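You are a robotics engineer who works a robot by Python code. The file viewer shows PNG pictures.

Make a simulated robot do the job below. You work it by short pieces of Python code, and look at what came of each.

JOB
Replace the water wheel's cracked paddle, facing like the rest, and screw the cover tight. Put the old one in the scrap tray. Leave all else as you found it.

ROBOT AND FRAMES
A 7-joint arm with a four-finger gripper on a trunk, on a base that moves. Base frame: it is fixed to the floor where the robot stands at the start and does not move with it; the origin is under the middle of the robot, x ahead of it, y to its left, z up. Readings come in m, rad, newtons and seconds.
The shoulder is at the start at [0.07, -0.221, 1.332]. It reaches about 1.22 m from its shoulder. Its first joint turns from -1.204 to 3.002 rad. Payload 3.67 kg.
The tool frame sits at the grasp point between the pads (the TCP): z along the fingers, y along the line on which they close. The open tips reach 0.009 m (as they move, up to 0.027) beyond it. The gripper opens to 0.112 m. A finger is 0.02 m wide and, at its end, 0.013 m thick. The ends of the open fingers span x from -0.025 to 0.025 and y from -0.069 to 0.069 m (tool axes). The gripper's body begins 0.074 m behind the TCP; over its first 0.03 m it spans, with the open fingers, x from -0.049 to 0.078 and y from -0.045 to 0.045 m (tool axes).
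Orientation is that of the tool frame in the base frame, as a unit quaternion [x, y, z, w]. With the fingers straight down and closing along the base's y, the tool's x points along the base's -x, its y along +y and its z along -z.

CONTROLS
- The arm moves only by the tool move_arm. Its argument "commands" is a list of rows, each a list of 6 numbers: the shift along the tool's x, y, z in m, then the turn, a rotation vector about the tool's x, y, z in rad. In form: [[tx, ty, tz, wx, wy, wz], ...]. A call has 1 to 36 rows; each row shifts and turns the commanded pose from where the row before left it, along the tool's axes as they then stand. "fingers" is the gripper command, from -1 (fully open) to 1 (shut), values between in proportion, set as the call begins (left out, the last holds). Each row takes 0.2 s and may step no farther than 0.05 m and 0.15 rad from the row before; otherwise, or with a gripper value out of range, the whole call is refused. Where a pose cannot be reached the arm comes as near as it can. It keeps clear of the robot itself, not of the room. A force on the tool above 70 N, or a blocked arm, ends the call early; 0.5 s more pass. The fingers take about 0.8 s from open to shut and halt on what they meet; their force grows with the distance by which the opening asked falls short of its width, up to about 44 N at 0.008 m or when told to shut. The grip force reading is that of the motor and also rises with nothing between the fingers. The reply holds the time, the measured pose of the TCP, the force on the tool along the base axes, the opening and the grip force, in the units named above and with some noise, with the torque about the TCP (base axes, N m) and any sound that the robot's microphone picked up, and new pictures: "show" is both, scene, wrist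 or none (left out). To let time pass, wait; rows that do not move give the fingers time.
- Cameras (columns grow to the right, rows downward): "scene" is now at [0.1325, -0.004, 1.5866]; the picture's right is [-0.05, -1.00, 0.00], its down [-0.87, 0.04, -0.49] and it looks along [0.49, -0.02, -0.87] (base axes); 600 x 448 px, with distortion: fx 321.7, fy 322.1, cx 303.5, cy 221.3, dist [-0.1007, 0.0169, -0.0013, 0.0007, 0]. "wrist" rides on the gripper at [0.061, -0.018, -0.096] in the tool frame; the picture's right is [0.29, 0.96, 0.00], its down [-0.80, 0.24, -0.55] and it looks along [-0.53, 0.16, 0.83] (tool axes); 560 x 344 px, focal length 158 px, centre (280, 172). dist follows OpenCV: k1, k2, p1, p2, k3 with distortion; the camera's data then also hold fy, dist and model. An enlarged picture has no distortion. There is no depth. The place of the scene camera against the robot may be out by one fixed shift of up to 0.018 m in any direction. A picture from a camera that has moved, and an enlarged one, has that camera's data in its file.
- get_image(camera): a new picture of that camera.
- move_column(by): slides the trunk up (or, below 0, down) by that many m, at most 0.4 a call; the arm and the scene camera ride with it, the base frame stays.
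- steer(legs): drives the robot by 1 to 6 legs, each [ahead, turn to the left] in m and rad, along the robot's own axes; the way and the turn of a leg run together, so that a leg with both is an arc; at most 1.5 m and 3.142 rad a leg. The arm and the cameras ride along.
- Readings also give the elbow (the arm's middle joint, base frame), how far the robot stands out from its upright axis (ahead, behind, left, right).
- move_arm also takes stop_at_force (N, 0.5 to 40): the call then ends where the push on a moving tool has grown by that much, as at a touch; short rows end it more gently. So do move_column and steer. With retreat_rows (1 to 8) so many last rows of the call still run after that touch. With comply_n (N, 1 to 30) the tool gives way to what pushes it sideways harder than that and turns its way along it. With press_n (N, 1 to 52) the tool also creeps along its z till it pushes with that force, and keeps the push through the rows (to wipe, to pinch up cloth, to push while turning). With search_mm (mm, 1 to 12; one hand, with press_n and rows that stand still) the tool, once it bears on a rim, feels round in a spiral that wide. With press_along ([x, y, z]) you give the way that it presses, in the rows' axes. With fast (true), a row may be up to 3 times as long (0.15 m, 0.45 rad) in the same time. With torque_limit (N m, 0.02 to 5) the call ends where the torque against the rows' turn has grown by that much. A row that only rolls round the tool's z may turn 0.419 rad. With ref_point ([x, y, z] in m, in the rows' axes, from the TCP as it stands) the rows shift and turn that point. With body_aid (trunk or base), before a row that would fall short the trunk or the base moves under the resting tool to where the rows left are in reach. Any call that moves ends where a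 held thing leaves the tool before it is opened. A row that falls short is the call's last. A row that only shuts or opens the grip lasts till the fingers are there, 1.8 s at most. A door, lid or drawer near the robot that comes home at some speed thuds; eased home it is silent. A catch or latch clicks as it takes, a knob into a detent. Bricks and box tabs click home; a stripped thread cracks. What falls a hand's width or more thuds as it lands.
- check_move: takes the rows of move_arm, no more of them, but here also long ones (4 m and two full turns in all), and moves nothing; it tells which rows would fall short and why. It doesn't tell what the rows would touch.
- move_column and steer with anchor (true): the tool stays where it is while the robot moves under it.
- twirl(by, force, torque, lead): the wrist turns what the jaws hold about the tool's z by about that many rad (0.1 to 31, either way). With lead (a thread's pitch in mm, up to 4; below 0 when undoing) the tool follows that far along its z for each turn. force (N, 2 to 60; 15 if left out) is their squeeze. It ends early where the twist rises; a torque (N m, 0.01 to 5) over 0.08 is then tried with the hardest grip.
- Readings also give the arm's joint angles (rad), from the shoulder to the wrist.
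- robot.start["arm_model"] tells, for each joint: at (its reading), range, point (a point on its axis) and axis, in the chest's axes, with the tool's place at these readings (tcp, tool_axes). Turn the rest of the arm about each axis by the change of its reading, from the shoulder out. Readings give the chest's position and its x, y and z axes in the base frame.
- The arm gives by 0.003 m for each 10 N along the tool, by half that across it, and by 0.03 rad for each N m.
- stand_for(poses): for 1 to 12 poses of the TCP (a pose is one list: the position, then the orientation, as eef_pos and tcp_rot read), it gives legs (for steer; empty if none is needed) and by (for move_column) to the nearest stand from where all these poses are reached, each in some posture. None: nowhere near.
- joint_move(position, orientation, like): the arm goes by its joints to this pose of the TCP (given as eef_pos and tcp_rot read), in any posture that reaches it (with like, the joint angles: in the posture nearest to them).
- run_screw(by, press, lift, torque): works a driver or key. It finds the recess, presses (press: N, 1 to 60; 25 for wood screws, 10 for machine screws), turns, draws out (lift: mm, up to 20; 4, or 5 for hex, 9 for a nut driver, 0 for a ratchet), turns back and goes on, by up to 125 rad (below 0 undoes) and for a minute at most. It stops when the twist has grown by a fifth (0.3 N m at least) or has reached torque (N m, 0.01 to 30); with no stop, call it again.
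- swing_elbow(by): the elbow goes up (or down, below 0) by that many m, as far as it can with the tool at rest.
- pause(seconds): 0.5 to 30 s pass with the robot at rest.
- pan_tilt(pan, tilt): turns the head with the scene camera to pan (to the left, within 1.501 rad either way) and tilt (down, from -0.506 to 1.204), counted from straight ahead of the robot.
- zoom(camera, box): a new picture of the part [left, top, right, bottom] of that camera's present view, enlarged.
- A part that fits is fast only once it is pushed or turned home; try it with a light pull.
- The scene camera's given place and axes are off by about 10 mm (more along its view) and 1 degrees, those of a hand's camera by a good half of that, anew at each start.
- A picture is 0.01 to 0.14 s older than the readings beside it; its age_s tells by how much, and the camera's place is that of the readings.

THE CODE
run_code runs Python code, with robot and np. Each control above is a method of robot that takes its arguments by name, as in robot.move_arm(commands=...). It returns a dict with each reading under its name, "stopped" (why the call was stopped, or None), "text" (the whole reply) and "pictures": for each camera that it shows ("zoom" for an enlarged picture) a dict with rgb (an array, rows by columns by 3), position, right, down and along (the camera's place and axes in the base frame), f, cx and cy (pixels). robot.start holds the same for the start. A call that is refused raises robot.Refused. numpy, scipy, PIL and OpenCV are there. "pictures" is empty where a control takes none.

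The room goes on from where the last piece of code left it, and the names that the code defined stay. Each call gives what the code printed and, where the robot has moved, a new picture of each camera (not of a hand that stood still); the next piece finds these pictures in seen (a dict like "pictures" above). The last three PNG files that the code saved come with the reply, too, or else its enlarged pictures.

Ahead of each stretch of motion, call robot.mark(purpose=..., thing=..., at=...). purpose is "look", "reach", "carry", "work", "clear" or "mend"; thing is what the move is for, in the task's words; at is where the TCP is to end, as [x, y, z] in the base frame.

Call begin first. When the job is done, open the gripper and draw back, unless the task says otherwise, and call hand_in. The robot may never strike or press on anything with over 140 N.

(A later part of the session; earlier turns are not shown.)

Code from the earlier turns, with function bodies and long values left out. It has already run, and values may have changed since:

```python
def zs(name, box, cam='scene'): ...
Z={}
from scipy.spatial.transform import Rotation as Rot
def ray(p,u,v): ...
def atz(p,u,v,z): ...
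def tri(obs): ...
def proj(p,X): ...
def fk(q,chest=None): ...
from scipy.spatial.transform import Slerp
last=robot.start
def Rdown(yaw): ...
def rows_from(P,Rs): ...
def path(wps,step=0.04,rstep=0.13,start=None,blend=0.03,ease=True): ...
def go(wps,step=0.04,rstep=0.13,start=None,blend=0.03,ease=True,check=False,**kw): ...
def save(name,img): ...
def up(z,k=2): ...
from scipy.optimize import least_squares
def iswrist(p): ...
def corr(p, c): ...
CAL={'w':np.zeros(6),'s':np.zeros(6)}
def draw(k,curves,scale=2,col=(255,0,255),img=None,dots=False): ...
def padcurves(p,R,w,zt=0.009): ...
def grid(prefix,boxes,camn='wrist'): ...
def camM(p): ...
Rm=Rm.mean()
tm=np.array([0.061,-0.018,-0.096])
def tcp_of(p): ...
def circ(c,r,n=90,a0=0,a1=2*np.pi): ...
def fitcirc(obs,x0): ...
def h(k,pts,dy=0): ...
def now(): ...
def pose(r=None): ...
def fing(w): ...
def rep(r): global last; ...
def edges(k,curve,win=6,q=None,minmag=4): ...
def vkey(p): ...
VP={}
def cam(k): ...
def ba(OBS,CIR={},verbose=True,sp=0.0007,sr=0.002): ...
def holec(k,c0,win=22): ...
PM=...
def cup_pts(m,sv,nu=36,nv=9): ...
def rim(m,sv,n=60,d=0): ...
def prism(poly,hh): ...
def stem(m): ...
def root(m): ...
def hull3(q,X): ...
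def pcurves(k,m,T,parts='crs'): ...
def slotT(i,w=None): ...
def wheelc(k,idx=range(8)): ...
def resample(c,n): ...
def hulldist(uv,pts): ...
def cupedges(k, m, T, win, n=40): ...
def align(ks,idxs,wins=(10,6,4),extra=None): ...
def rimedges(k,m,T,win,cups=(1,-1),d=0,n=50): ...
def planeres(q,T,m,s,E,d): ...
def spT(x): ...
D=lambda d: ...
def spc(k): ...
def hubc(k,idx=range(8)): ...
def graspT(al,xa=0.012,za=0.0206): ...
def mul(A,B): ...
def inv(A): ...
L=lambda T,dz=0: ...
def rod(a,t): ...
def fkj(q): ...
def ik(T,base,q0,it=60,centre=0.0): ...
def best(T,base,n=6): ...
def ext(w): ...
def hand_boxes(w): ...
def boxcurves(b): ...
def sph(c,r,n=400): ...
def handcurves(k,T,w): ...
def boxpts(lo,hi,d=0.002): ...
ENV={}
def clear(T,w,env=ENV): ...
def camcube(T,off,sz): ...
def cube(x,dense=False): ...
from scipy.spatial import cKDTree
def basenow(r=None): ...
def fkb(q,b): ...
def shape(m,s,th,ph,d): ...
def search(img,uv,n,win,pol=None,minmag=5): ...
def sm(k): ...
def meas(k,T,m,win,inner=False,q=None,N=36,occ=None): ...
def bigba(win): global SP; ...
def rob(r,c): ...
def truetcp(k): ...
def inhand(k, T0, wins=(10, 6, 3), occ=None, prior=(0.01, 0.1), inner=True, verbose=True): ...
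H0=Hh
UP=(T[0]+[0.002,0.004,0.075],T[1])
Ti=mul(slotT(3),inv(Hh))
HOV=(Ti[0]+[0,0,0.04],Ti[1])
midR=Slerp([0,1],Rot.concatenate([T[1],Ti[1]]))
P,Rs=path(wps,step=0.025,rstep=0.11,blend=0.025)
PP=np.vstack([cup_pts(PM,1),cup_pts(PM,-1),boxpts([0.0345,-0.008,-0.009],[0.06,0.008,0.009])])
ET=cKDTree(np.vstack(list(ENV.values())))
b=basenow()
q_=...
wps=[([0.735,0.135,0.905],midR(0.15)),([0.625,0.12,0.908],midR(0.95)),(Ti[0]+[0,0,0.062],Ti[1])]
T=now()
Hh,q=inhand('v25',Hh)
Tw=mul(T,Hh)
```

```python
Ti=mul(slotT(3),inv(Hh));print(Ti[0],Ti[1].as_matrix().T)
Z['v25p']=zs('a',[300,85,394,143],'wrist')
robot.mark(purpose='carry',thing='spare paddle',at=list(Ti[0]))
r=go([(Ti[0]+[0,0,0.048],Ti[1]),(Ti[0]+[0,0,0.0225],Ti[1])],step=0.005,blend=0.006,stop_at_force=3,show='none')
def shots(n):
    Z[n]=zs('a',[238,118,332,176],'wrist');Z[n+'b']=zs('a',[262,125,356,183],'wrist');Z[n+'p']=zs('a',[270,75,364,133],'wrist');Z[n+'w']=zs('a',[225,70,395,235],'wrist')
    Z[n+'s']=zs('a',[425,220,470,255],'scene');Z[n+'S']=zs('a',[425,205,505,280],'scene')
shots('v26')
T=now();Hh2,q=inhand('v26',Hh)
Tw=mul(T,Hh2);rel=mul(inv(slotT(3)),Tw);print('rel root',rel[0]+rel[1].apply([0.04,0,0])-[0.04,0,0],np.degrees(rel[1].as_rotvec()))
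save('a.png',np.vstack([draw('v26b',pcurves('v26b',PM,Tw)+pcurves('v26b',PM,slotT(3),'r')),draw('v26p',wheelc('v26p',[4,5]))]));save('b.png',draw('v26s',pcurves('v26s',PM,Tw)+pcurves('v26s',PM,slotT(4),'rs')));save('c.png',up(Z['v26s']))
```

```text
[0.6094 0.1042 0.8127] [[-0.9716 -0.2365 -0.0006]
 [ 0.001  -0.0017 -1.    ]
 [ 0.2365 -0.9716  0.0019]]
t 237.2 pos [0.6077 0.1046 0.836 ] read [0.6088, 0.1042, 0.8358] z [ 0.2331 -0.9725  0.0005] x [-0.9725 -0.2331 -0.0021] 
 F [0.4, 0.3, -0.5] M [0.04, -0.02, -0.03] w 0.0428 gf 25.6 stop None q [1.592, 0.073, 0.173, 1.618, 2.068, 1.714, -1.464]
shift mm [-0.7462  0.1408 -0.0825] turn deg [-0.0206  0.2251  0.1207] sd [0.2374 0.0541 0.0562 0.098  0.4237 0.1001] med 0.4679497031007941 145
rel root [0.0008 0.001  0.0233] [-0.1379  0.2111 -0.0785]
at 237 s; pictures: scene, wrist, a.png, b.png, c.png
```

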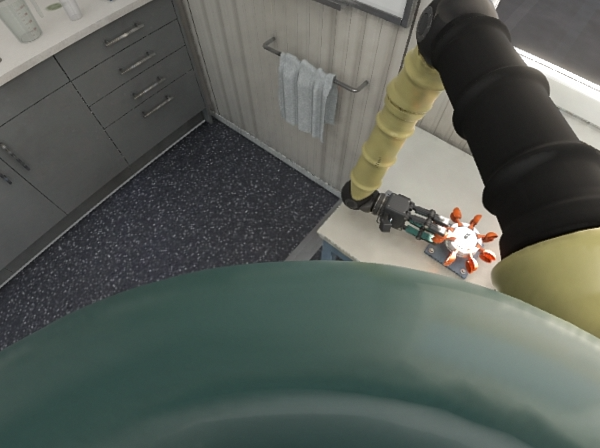

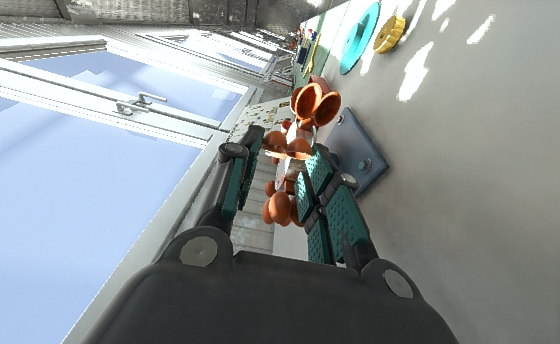

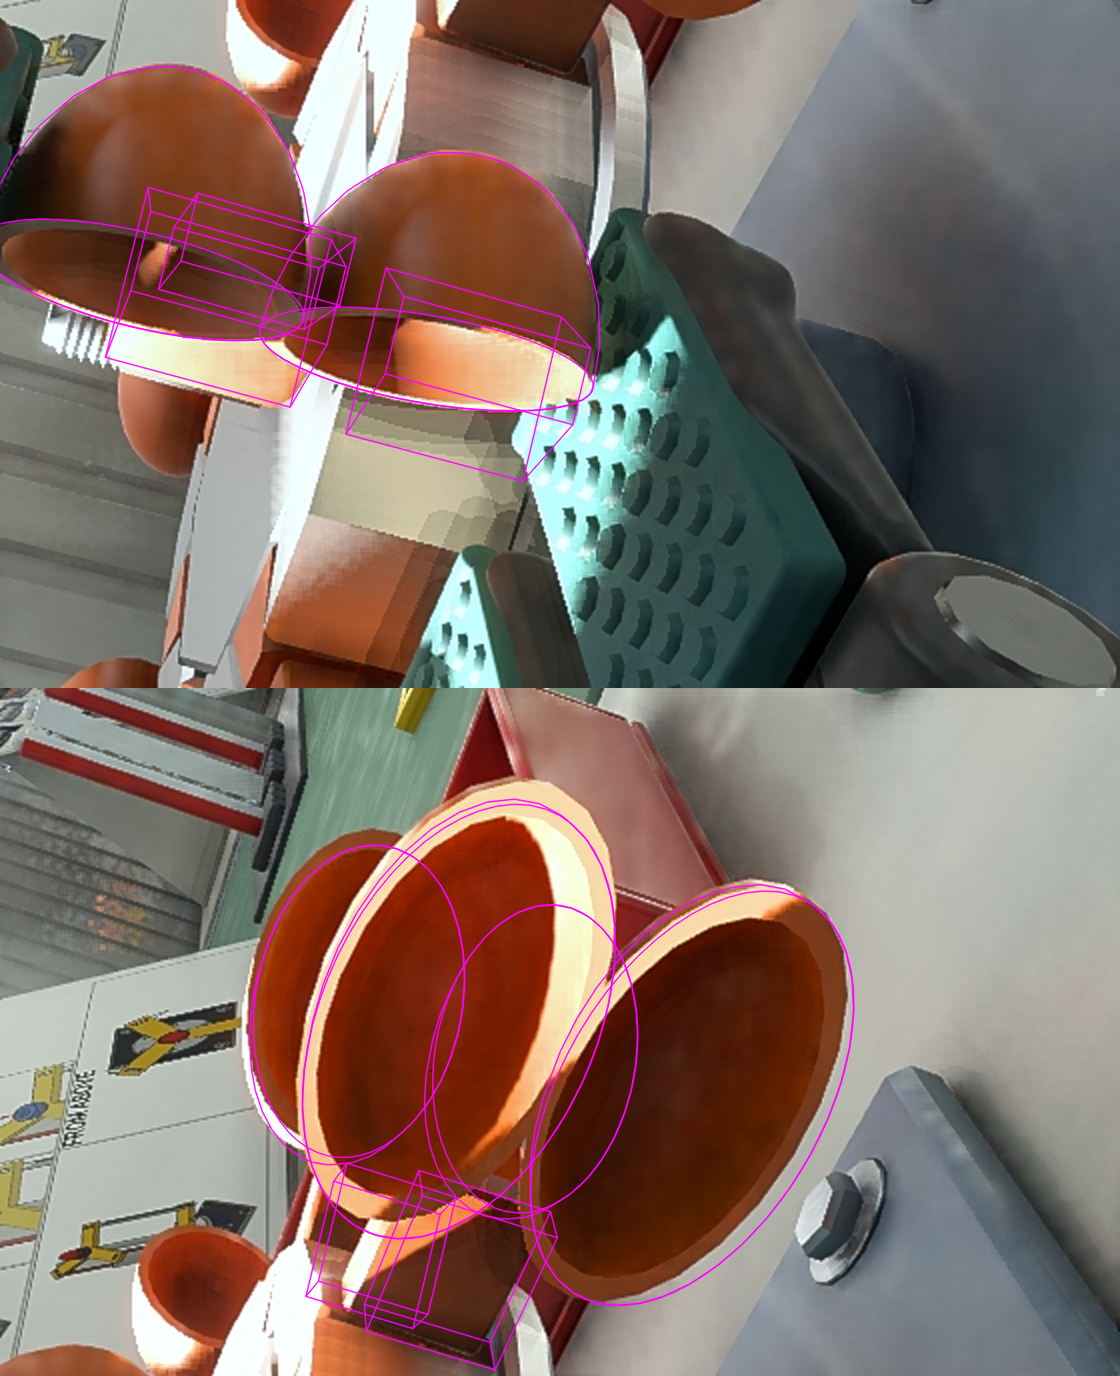

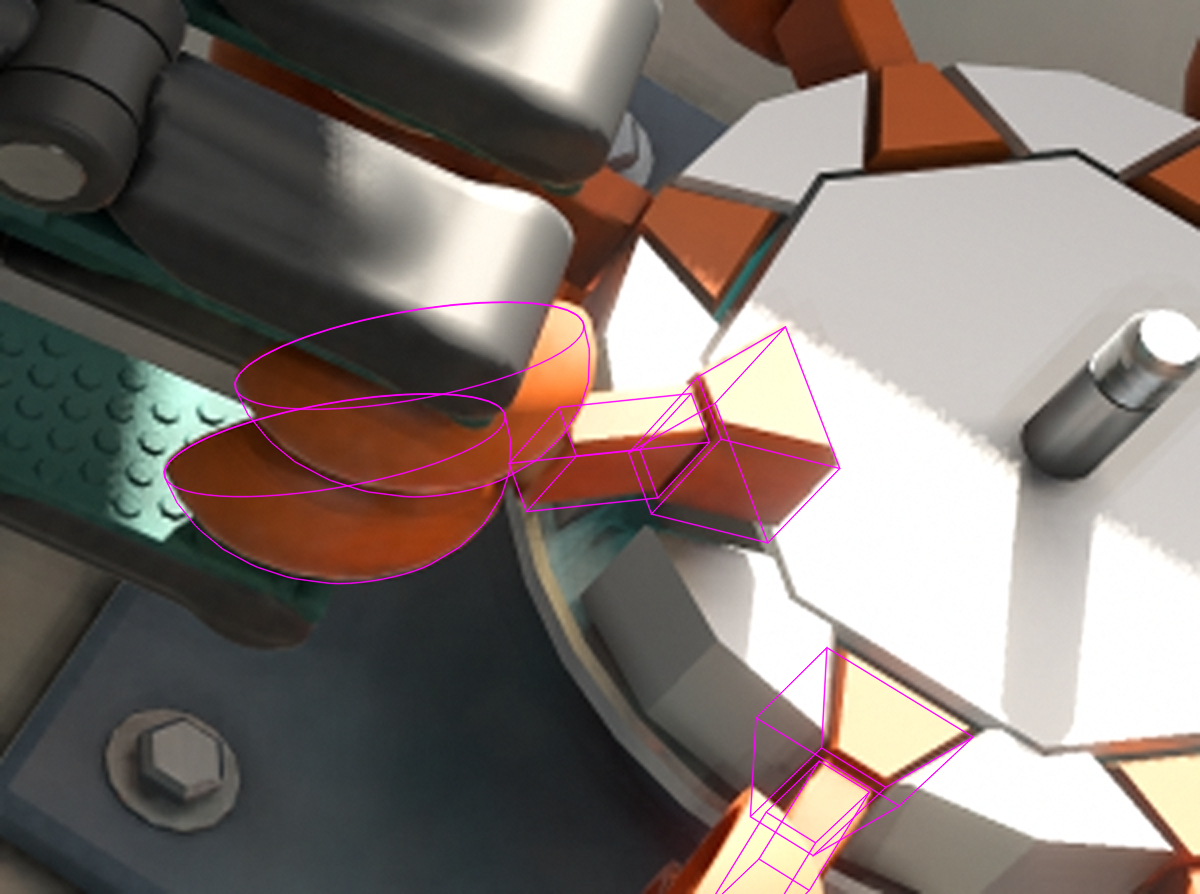

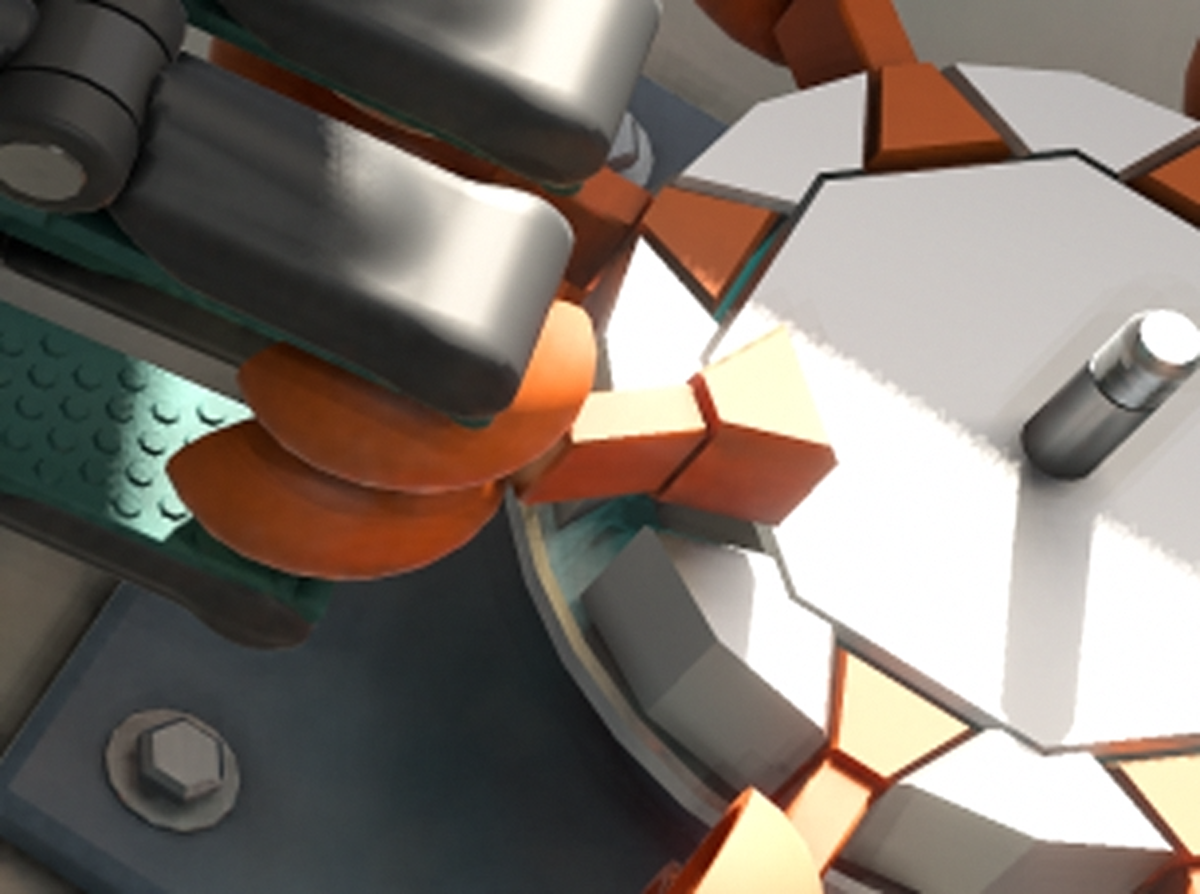

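```python
def eres(q,T,a,c): return rob(((proj(q,T[0]+T[1].apply(shape(PM,*a[:,:4].T)))-a[:,6:8])*a[:,4:6]).sum(1),c)
def handmask(k,T,w,marg=3):
    q=cam(k);Hs=[proj(q,T[0]+T[1].apply(np.vstack(boxcurves(b)))) for b in hand_boxes(w) if (b[0].startswith('dist') or b[0].startswith('knu')) and b[2][0]<0]
    return lambda E: np.all([hulldist(h_,E)>marg for h_ in Hs],0)
def alignscene(k,idx):
    key=vkey(Z[k])
    for win in (4,2.5):
        A=[(i,meas(k,slotT(i),PM,win)) for i in idx]
        def res(x): return np.concatenate([x[:3]/0.0003,x[3:]/0.0006]+[eres(corr(corr(Z[k],CAL['s']),x),slotT(i),a,0.7) for i,a in A])
        s=least_squares(res,VP.get(key,np.zeros(6)),x_scale=0.001);VP[key]=s.x
    print('scene align',s.x*1000,np.median(np.abs(s.fun)))
def fuse(n,H,widx=((4,'p'),(4,'w'),(5,'w'),(2,'w')),sidx=(0,5,6,7),w=0.0428):
    alignscene(n+'S',sidx)
    T0=tcp_of(Z[n]);Rc=Rm*Rot.from_rotvec(CAL['w'][3:]);pc=tm+Rm.apply(CAL['w'][:3]);c=np.array([PM['rc'],-PM['n0'],0])
    def get(x):
        T=(T0[0]+x[:3],Rot.from_rotvec(x[3:6])*T0[1]);R=H[1]*Rot.from_rotvec(x[9:12]);Hx=(H[0]+H[1].apply(c+x[6:9])-R.apply(c),R);C=mul(T,(pc,Rc))
        def q(k): d=dict(Z[k]);d['position']=C[0];d['right'],d['down'],d['along']=C[1].as_matrix().T;return d
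        return T,Hx,q
    x=np.zeros(12);qs=cam(n+'s')
    for win in (12,7,4,3):
        T,Hx,q=get(x);Tw=mul(T,Hx)
        a1=meas(n,Tw,PM,min(win,4),inner=False,q=q(n),N=60)
        A=[(i,n+sfx,meas(n+sfx,slotT(i),PM,win*Z[n+sfx]['f']/935+0.5,q=q(n+sfx),N=60,inner=(i==4 and sfx=='p'))) for i,sfx in widx]
        a2=meas(n+'s',Tw,PM,min(win,6),q=qs,N=90,occ=handmask(n+'s',T,w))
        def res(x):
            T,Hx,q=get(x);Tw=mul(T,Hx)
            return np.concatenate([x[:3]/0.0007,x[3:6]/0.002,x[6:9]/0.0004,x[9:]/0.006,eres(q(n),Tw,a1,1)/2,eres(qs,Tw,a2,win/5)/1.5]+[eres(q(k),slotT(i),a,win/4)/2.5 for i,k,a in A])
        s=least_squares(res,x,x_scale=0.001);x=s.x
    T,Hx,q=get(x);Tw=mul(T,Hx);rel=mul(inv(slotT(3)),Tw)
    print('x mm/mrad',x*1000,'n',len(a1),len(a2),[len(a[2]) for a in A]);print('ROOT offset mm',1000*(rel[0]+rel[1].apply([0.04,0,0])-[0.04,0,0]),'deg',np.degrees(rel[1].as_rotvec()))
    C0=corr(Z[n],CAL['w']);qq=q(n);M0=camM(C0);VP[vkey(Z[n])]=np.r_[M0.T@(qq['position']-C0['position']),Rot.from_matrix(M0.T@camM(qq)).as_rotvec()]
    return T,Hx,Tw
Hav=inhand('v24',Hh)[0]
Tt,Hx,Tw=fuse('v26',Hav)
save('a.png',np.vstack([draw('v26b',pcurves('v26b',PM,Tw)+pcurves('v26b',PM,slotT(3),'r')),draw('v26p',wheelc('v26p',[4,5]))]));save('b.png',draw('v26s',pcurves('v26s',PM,Tw)+pcurves('v26s',PM,slotT(4),'rs')+pcurves('v26s',PM,slotT(2),'r')+pcurves('v26s',PM,slotT(1),'r')))
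```

```text
shift mm [-0.5442  0.1396 -0.022 ] turn deg [-0.01    0.4052  0.0068] sd [0.1895 0.041  0.0401 0.0746 0.3013 0.0776] med 0.29734514688100305 185
scene align [-0.1138 -0.0107 -0.0454  0.059  -0.1103 -0.0385] 0.5318063938071116
x mm/mrad [ 0.7323  0.3844 -0.6519  1.3575  0.5189 -1.4119 -0.4541  0.1496  0.0501  1.7216 -0.562  -5.0874] n 66 72 [125, 48, 30, 48]
ROOT offset mm [ 0.3998  0.6809 22.7699] deg [-0.068   0.2848 -0.5654]
at 237 s; pictures: a.png, b.png
```

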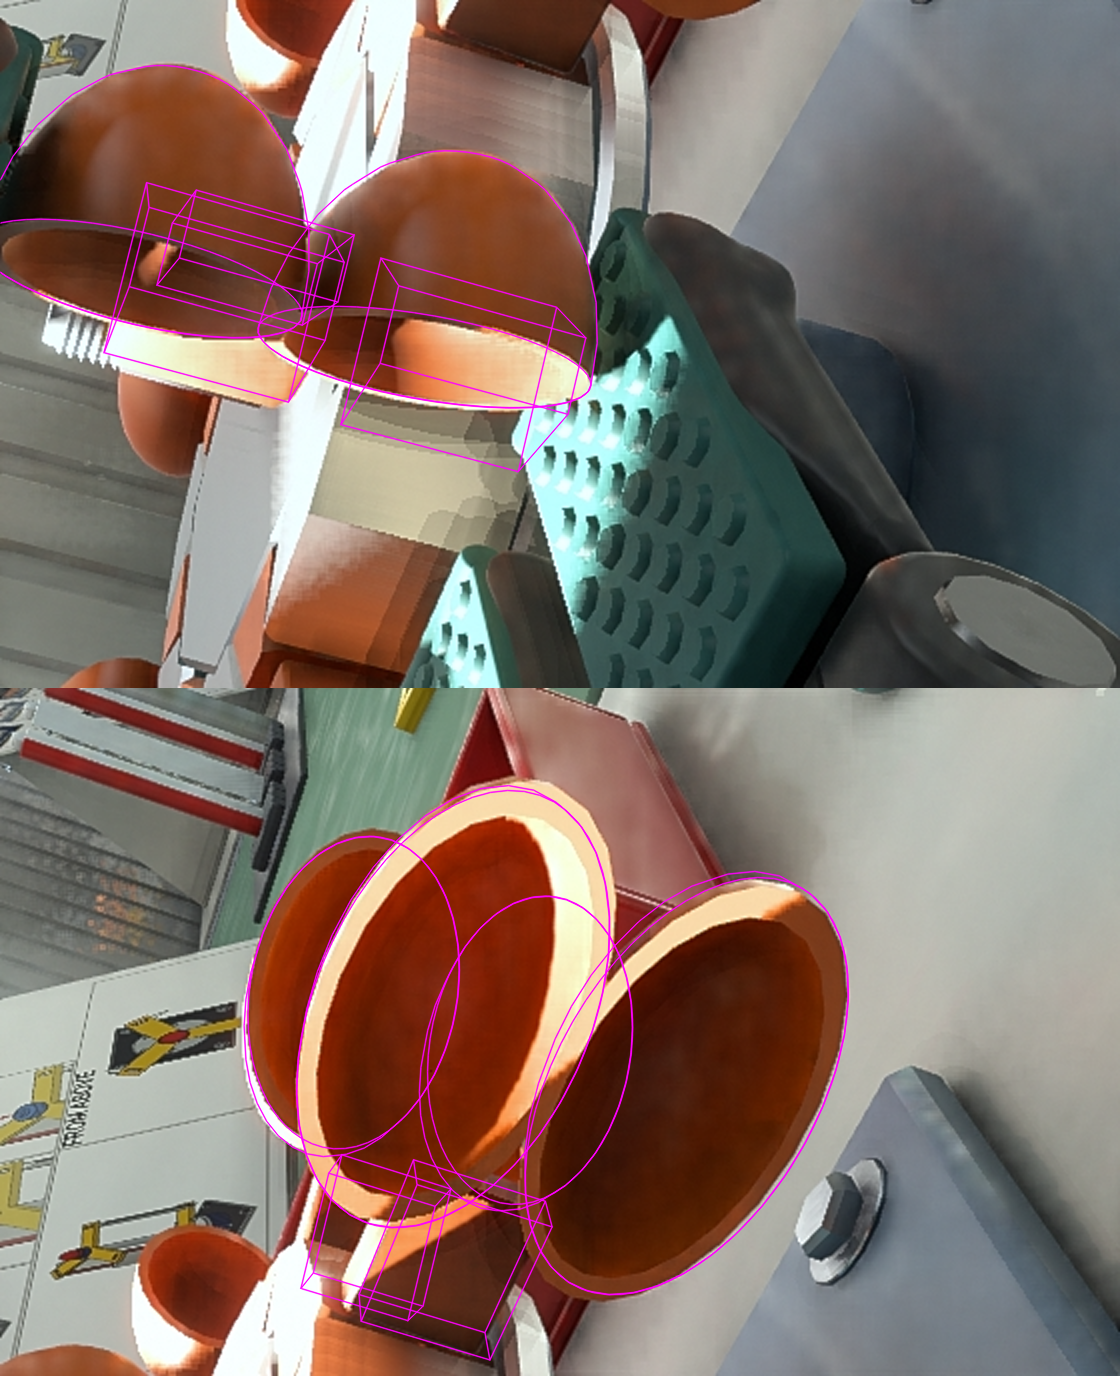

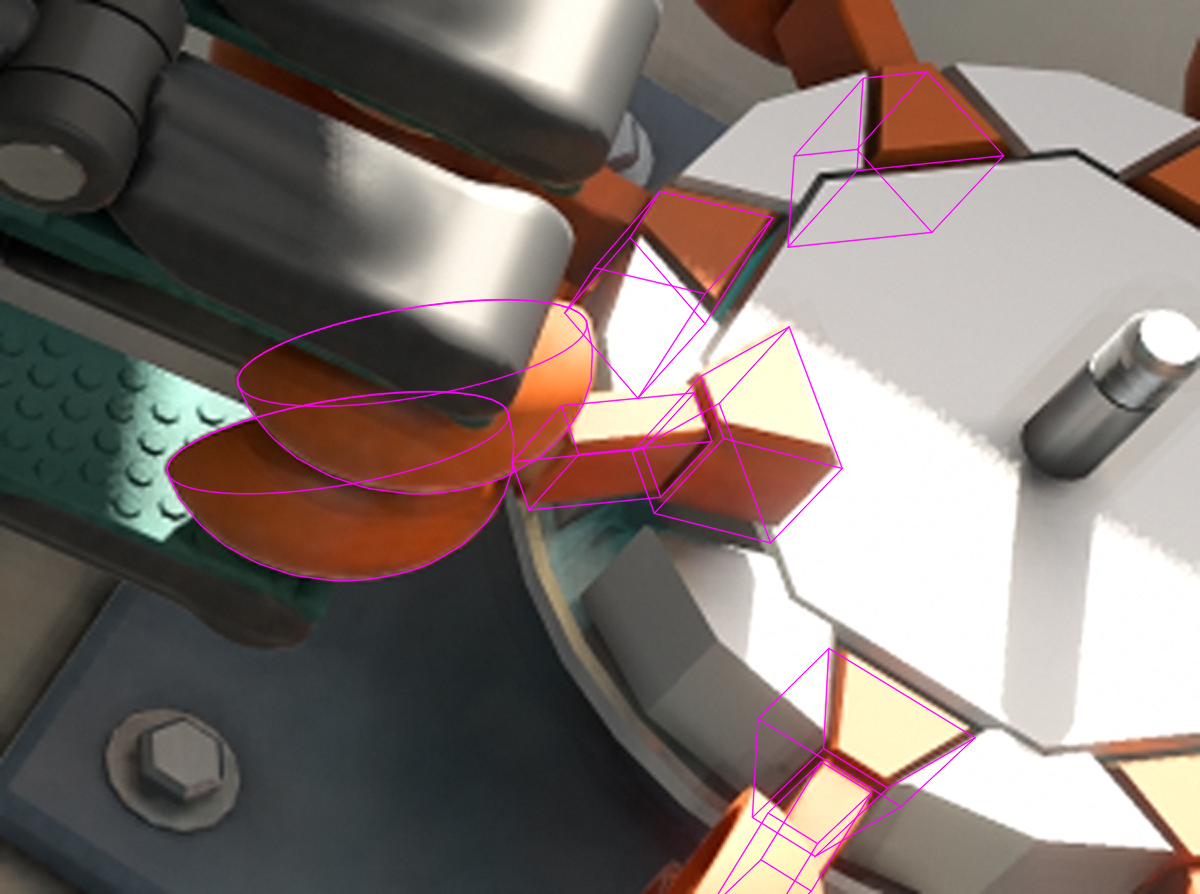

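```python
d=slotT(3)[1].apply([-0.0003,-0.00025,0])
robot.mark(purpose='work',thing='spare paddle',at=list(Ti[0]))
steps=[d+[0,0,-0.0015]]+[np.array([0,0,-0.002])]*11
rows=[list(map(float,np.r_[Tt[1].inv().apply(s_),0,0,0])) for s_ in steps]
r=rep(robot.move_arm(commands=rows,stop_at_force=5,show='none'))
shots('v27')
Tt,Hx2,Tw=fuse('v27',Hx)
save('a.png',np.vstack([draw('v27b',pcurves('v27b',PM,Tw)+pcurves('v27b',PM,slotT(3),'r')),draw('v27p',wheelc('v27p',[4,5]))]));save('b.png',draw('v27s',pcurves('v27s',PM,Tw)));save('c.png',up(Z['v27s']))
```

```text
t 240.3 pos [0.6081 0.1041 0.8143] read [0.607, 0.1029, 0.8144] z [ 0.2325 -0.9726  0.0031] x [-0.9726 -0.2325 -0.0011] 
 F [0.8, 0.8, 2.4] M [-0.14, -0.03, -0.05] w 0.0428 gf 26.1 stop stopped in row 12: the force on the tool changed by as much as was asked; the commanded pose now lies on the row's line, as far along as the tool got q [1.55, 0.07, 0.173, 1.576, 2.063, 1.716, -1.468]
scene align [-0.102   0.0069 -0.0339  0.0053 -0.093  -0.0116] 0.6334879131757171
x mm/mrad [ 0.2761  0.0357 -0.1176 -0.4611  0.5199  0.2891 -0.1252  0.0462 -0.0084  2.8734  1.3114 -0.2482] n 63 70 [114, 53, 28, 32]
ROOT offset mm [-0.2264  1.402   1.8857] deg [ 0.3108  0.5157 -0.5176]
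at 240 s; pictures: scene, wrist, a.png, b.png, c.png
```

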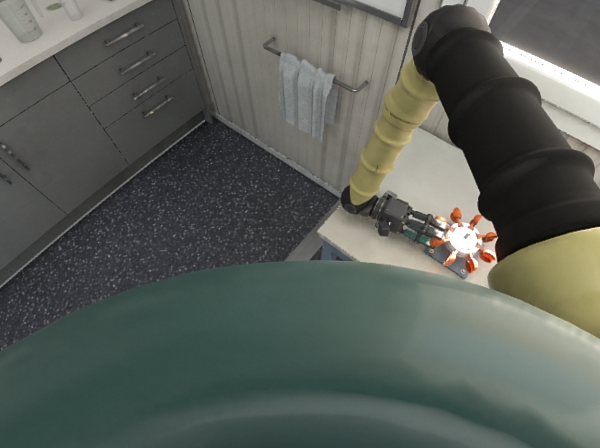

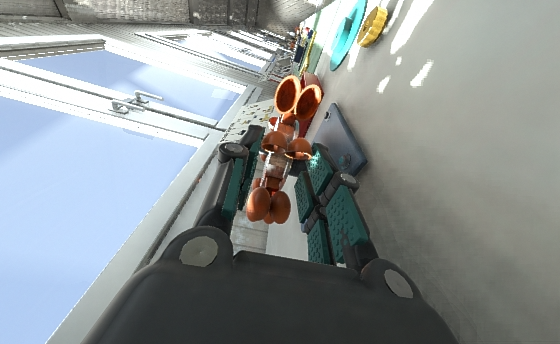

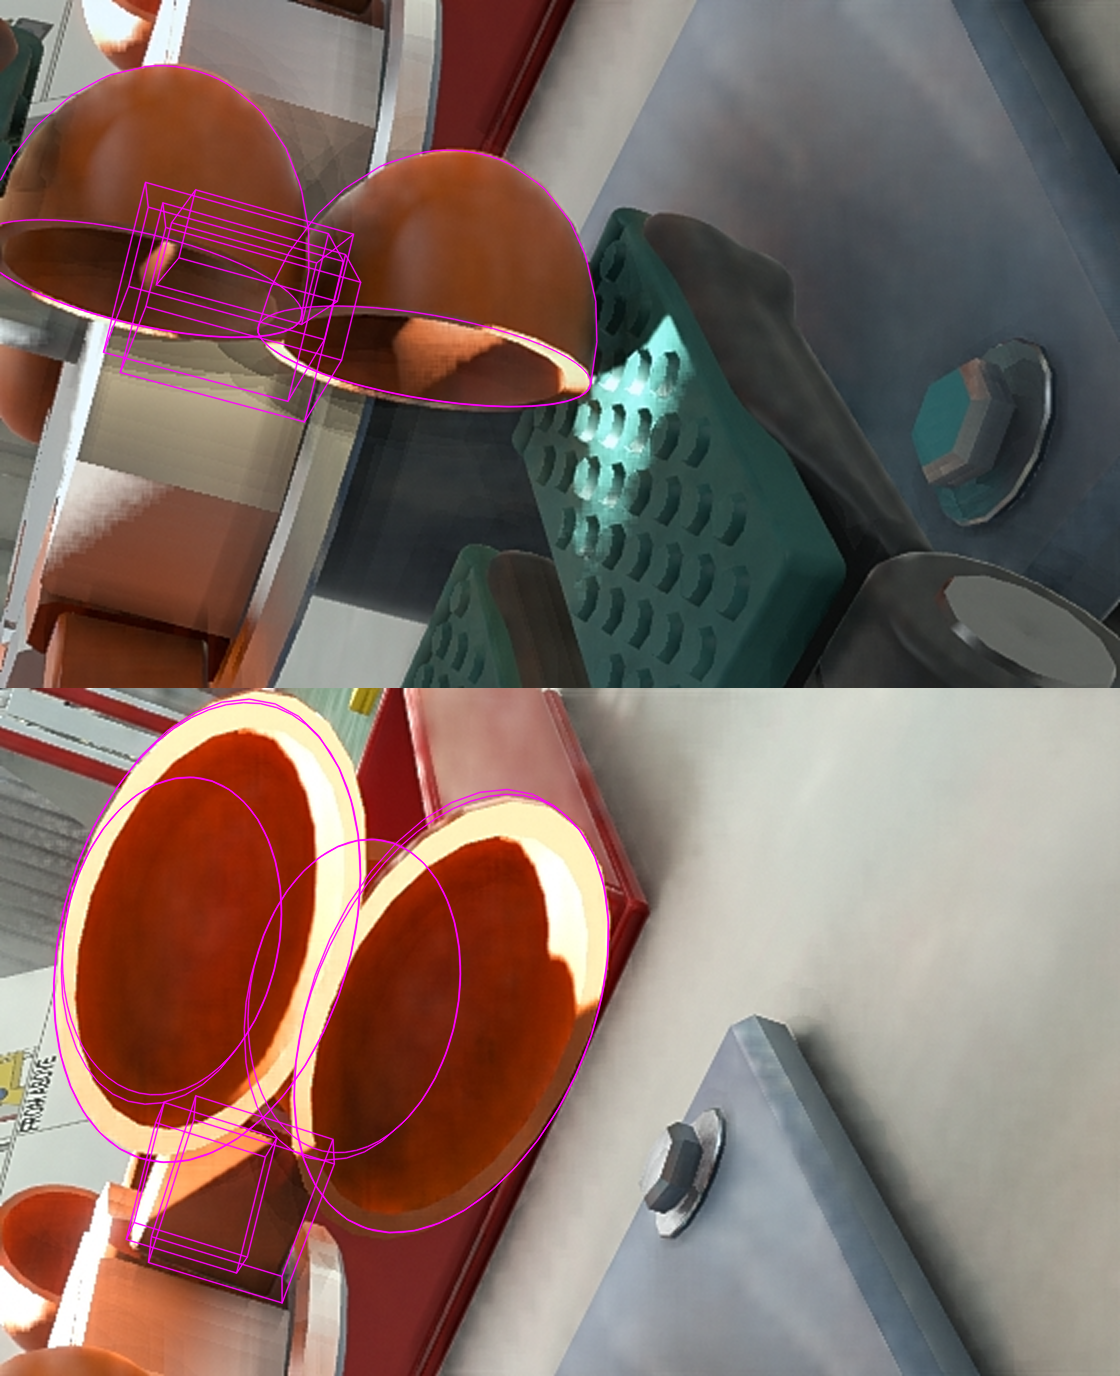

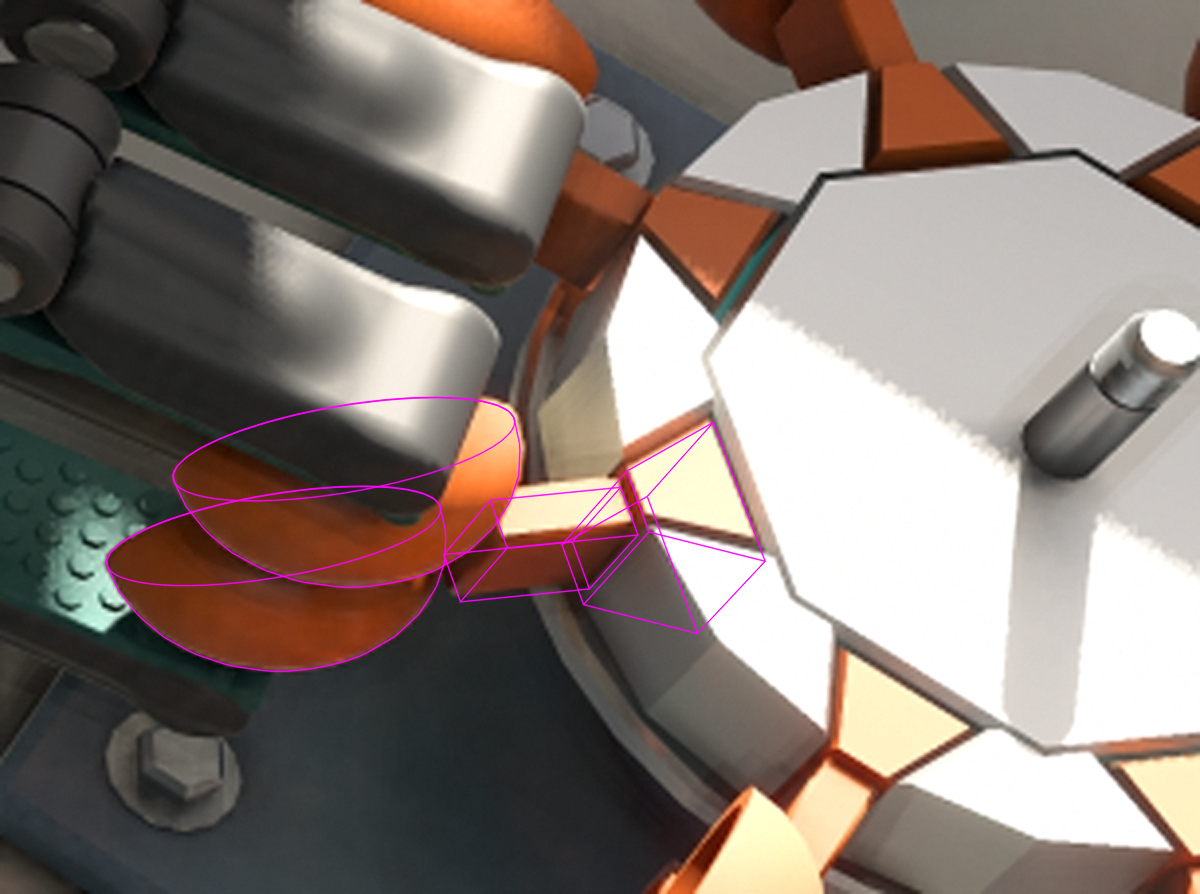

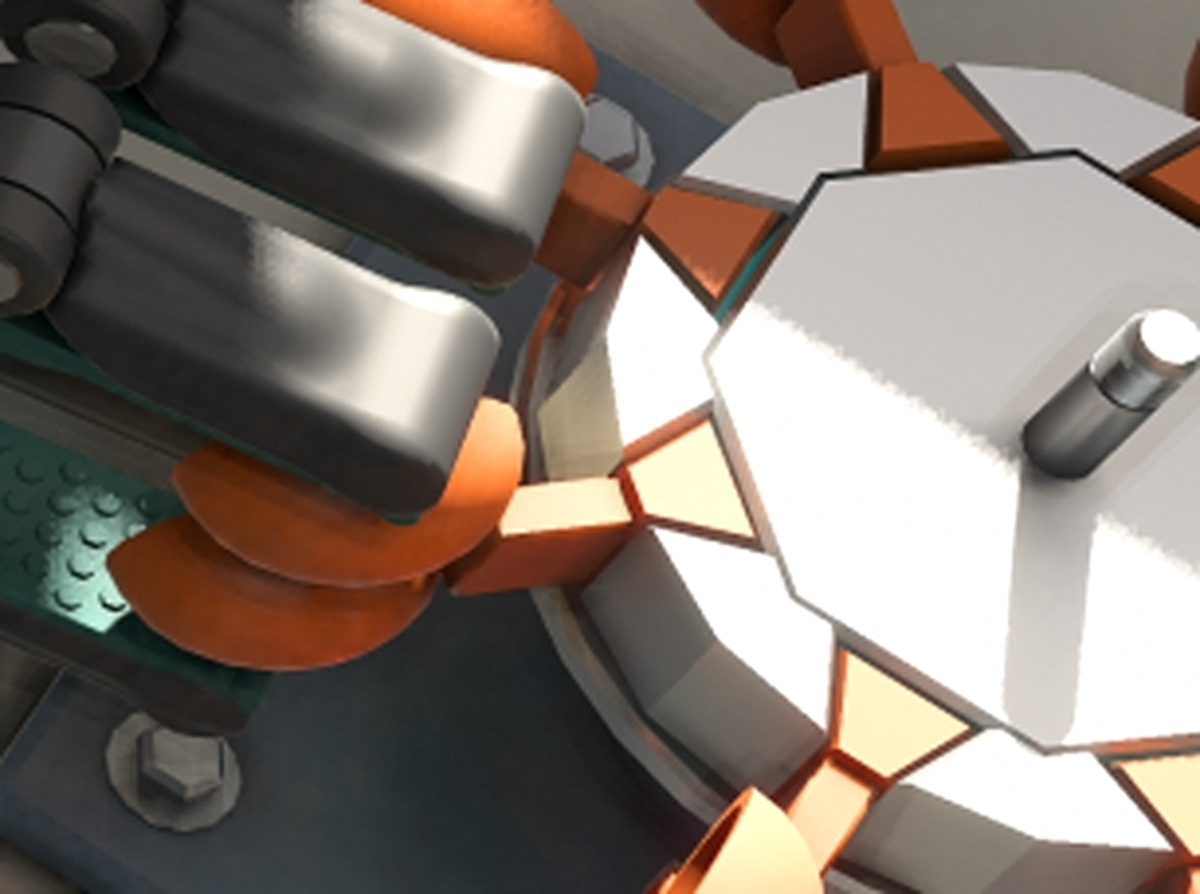

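```python
rows=[list(map(float,np.r_[Tt[1].inv().apply([0,0,-0.0008]),0,0,0]))]*4
r=rep(robot.move_arm(commands=rows,stop_at_force=7,show='none'))
shots('v28')
Tt,Hx2,Tw=fuse('v28',Hx)
save('a.png',np.vstack([up(Z['v27b']),up(Z['v28b'])]));save('c.png',up(Z['v28s']))
# way out: open, then draw back along the fingers and outward
for w in (0.05,0.053):
  for s_ in (0,0.01,0.02,0.03,0.045):
    T=(Tt[0]+Tt[1].apply([s_*0.35,0,-s_]),Tt[1]);p3,R3=slotT(3)
    print(w,s_,clear(T,w,dict(ENV,new=p3+R3.apply(PP))))
```

```text
t 241.3 pos [0.6075 0.1031 0.8135] read [0.6085, 0.1026, 0.814] z [ 0.2333 -0.9723  0.0144] x [-0.9724 -0.2333  0.0008] 
 F [-1.2, 0.2, 8.4] M [-0.41, -0.09, -0.05] w 0.0428 gf 26.0 stop None q [1.545, 0.068, 0.171, 1.569, 2.065, 1.723, -1.47]
scene align [-0.1172  0.011  -0.0301 -0.0515 -0.184  -0.0821] 0.5672689270596512
x mm/mrad [ 0.8167  0.8493 -0.1541  0.1606  0.3675 -0.3279 -0.0381  0.0094  0.0802  1.3007  0.9197 -1.7618] n 63 67 [118, 56, 28, 44]
ROOT offset mm [-0.1399  1.5373  1.7509] deg [ 0.6476  0.9435 -0.5905]
0.05 0 {'new': (np.float64(2.5), 'distal11'), 'holder': (np.float64(5.9), 'sensor'), 'pad2': (np.float64(11.2), 'distal-11'), 'plate': (np.float64(13.5), 'distal11'), 'hub': (np.float64(13.9), 'distal-11'), 'table': (np.float64(18.4), 'knuck-11'), 'table2': (np.float64(18.4), 'knuck-11')}
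0.05 0.01 {'new': (np.float64(2.8), 'distal11'), 'holder': (np.float64(9.3), 'sensor'), 'plate': (np.float64(13.5), 'distal11'), 'pad2': (np.float64(13.8), 'distal-11'), 'table': (np.float64(18.3), 'knuck-11'), 'table2': (np.float64(18.3), 'knuck-11'), 'hub': (np.float64(22.1), 'distal-11')}
0.05 0.02 {'new': (np.float64(6.6), 'distal11'), 'holder': (np.float64(12.8), 'sensor'), 'plate': (np.float64(13.6), 'distal11'), 'pad2': (np.float64(17.5), 'distal-11'), 'table': (np.float64(18.2), 'knuck-11'), 'table2': (np.float64(18.2), 'knuck-11')}
0.05 0.03 {'new': (np.float64(13.7), 'distal11'), 'holder': (np.float64(16.3), 'sensor'), 'plate': (np.float64(17.6), 'distal11'), 'table': (np.float64(18.0), 'knuck-11'), 'table2': (np.float64(18.0), 'knuck-11'), 'pad2': (np.float64(23.5), 'distal-11')}
0.05 0.045 {'table': (np.float64(17.8), 'knuck-11'), 'table2': (np.float64(17.8), 'knuck-11'), 'holder': (np.float64(21.6), 'sensor')}
0.053 0 {'new': (np.float64(4.0), 'distal11'), 'holder': (np.float64(5.9), 'sensor'), 'plate': (np.float64(12.0), 'distal11'), 'pad2': (np.float64(12.3), 'distal-11'), 'hub': (np.float64(15.2), 'distal-11'), 'table': (np.float64(16.9), 'knuck-11'), 'table2': (np.float64(16.9), 'knuck-11')}
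0.053 0.01 {'new': (np.float64(4.3), 'distal11'), 'holder': (np.float64(9.3), 'sensor'), 'plate': (np.float64(12.0), 'distal11'), 'pad2': (np.float64(14.8), 'distal-11'), 'table': (np.float64(16.8), 'knuck-11'), 'table2': (np.float64(16.8), 'knuck-11'), 'hub': (np.float64(23.0), 'distal-11')}
0.053 0.02 {'new': (np.float64(8.0), 'distal11'), 'plate': (np.float64(12.1), 'distal11'), 'holder': (np.float64(12.8), 'sensor'), 'table': (np.float64(16.7), 'knuck-11'), 'table2': (np.float64(16.7), 'knuck-11'), 'pad2': (np.float64(18.5), 'distal-11')}
0.053 0.03 {'new': (np.float64(14.9), 'distal11'), 'holder': (np.float64(16.3), 'sensor'), 'table': (np.float64(16.5), 'knuck-11'), 'table2': (np.float64(16.5), 'knuck-11'), 'plate': (np.float64(16.7), 'distal11'), 'pad2': (np.float64(24.2), 'distal-11')}
0.053 0.045 {'table': (np.float64(16.3), 'knuck-11'), 'table2': (np.float64(16.3), 'knuck-11'), 'holder': (np.float64(21.6), 'sensor')}
at 241 s; pictures: scene, wrist, a.png, c.png
```

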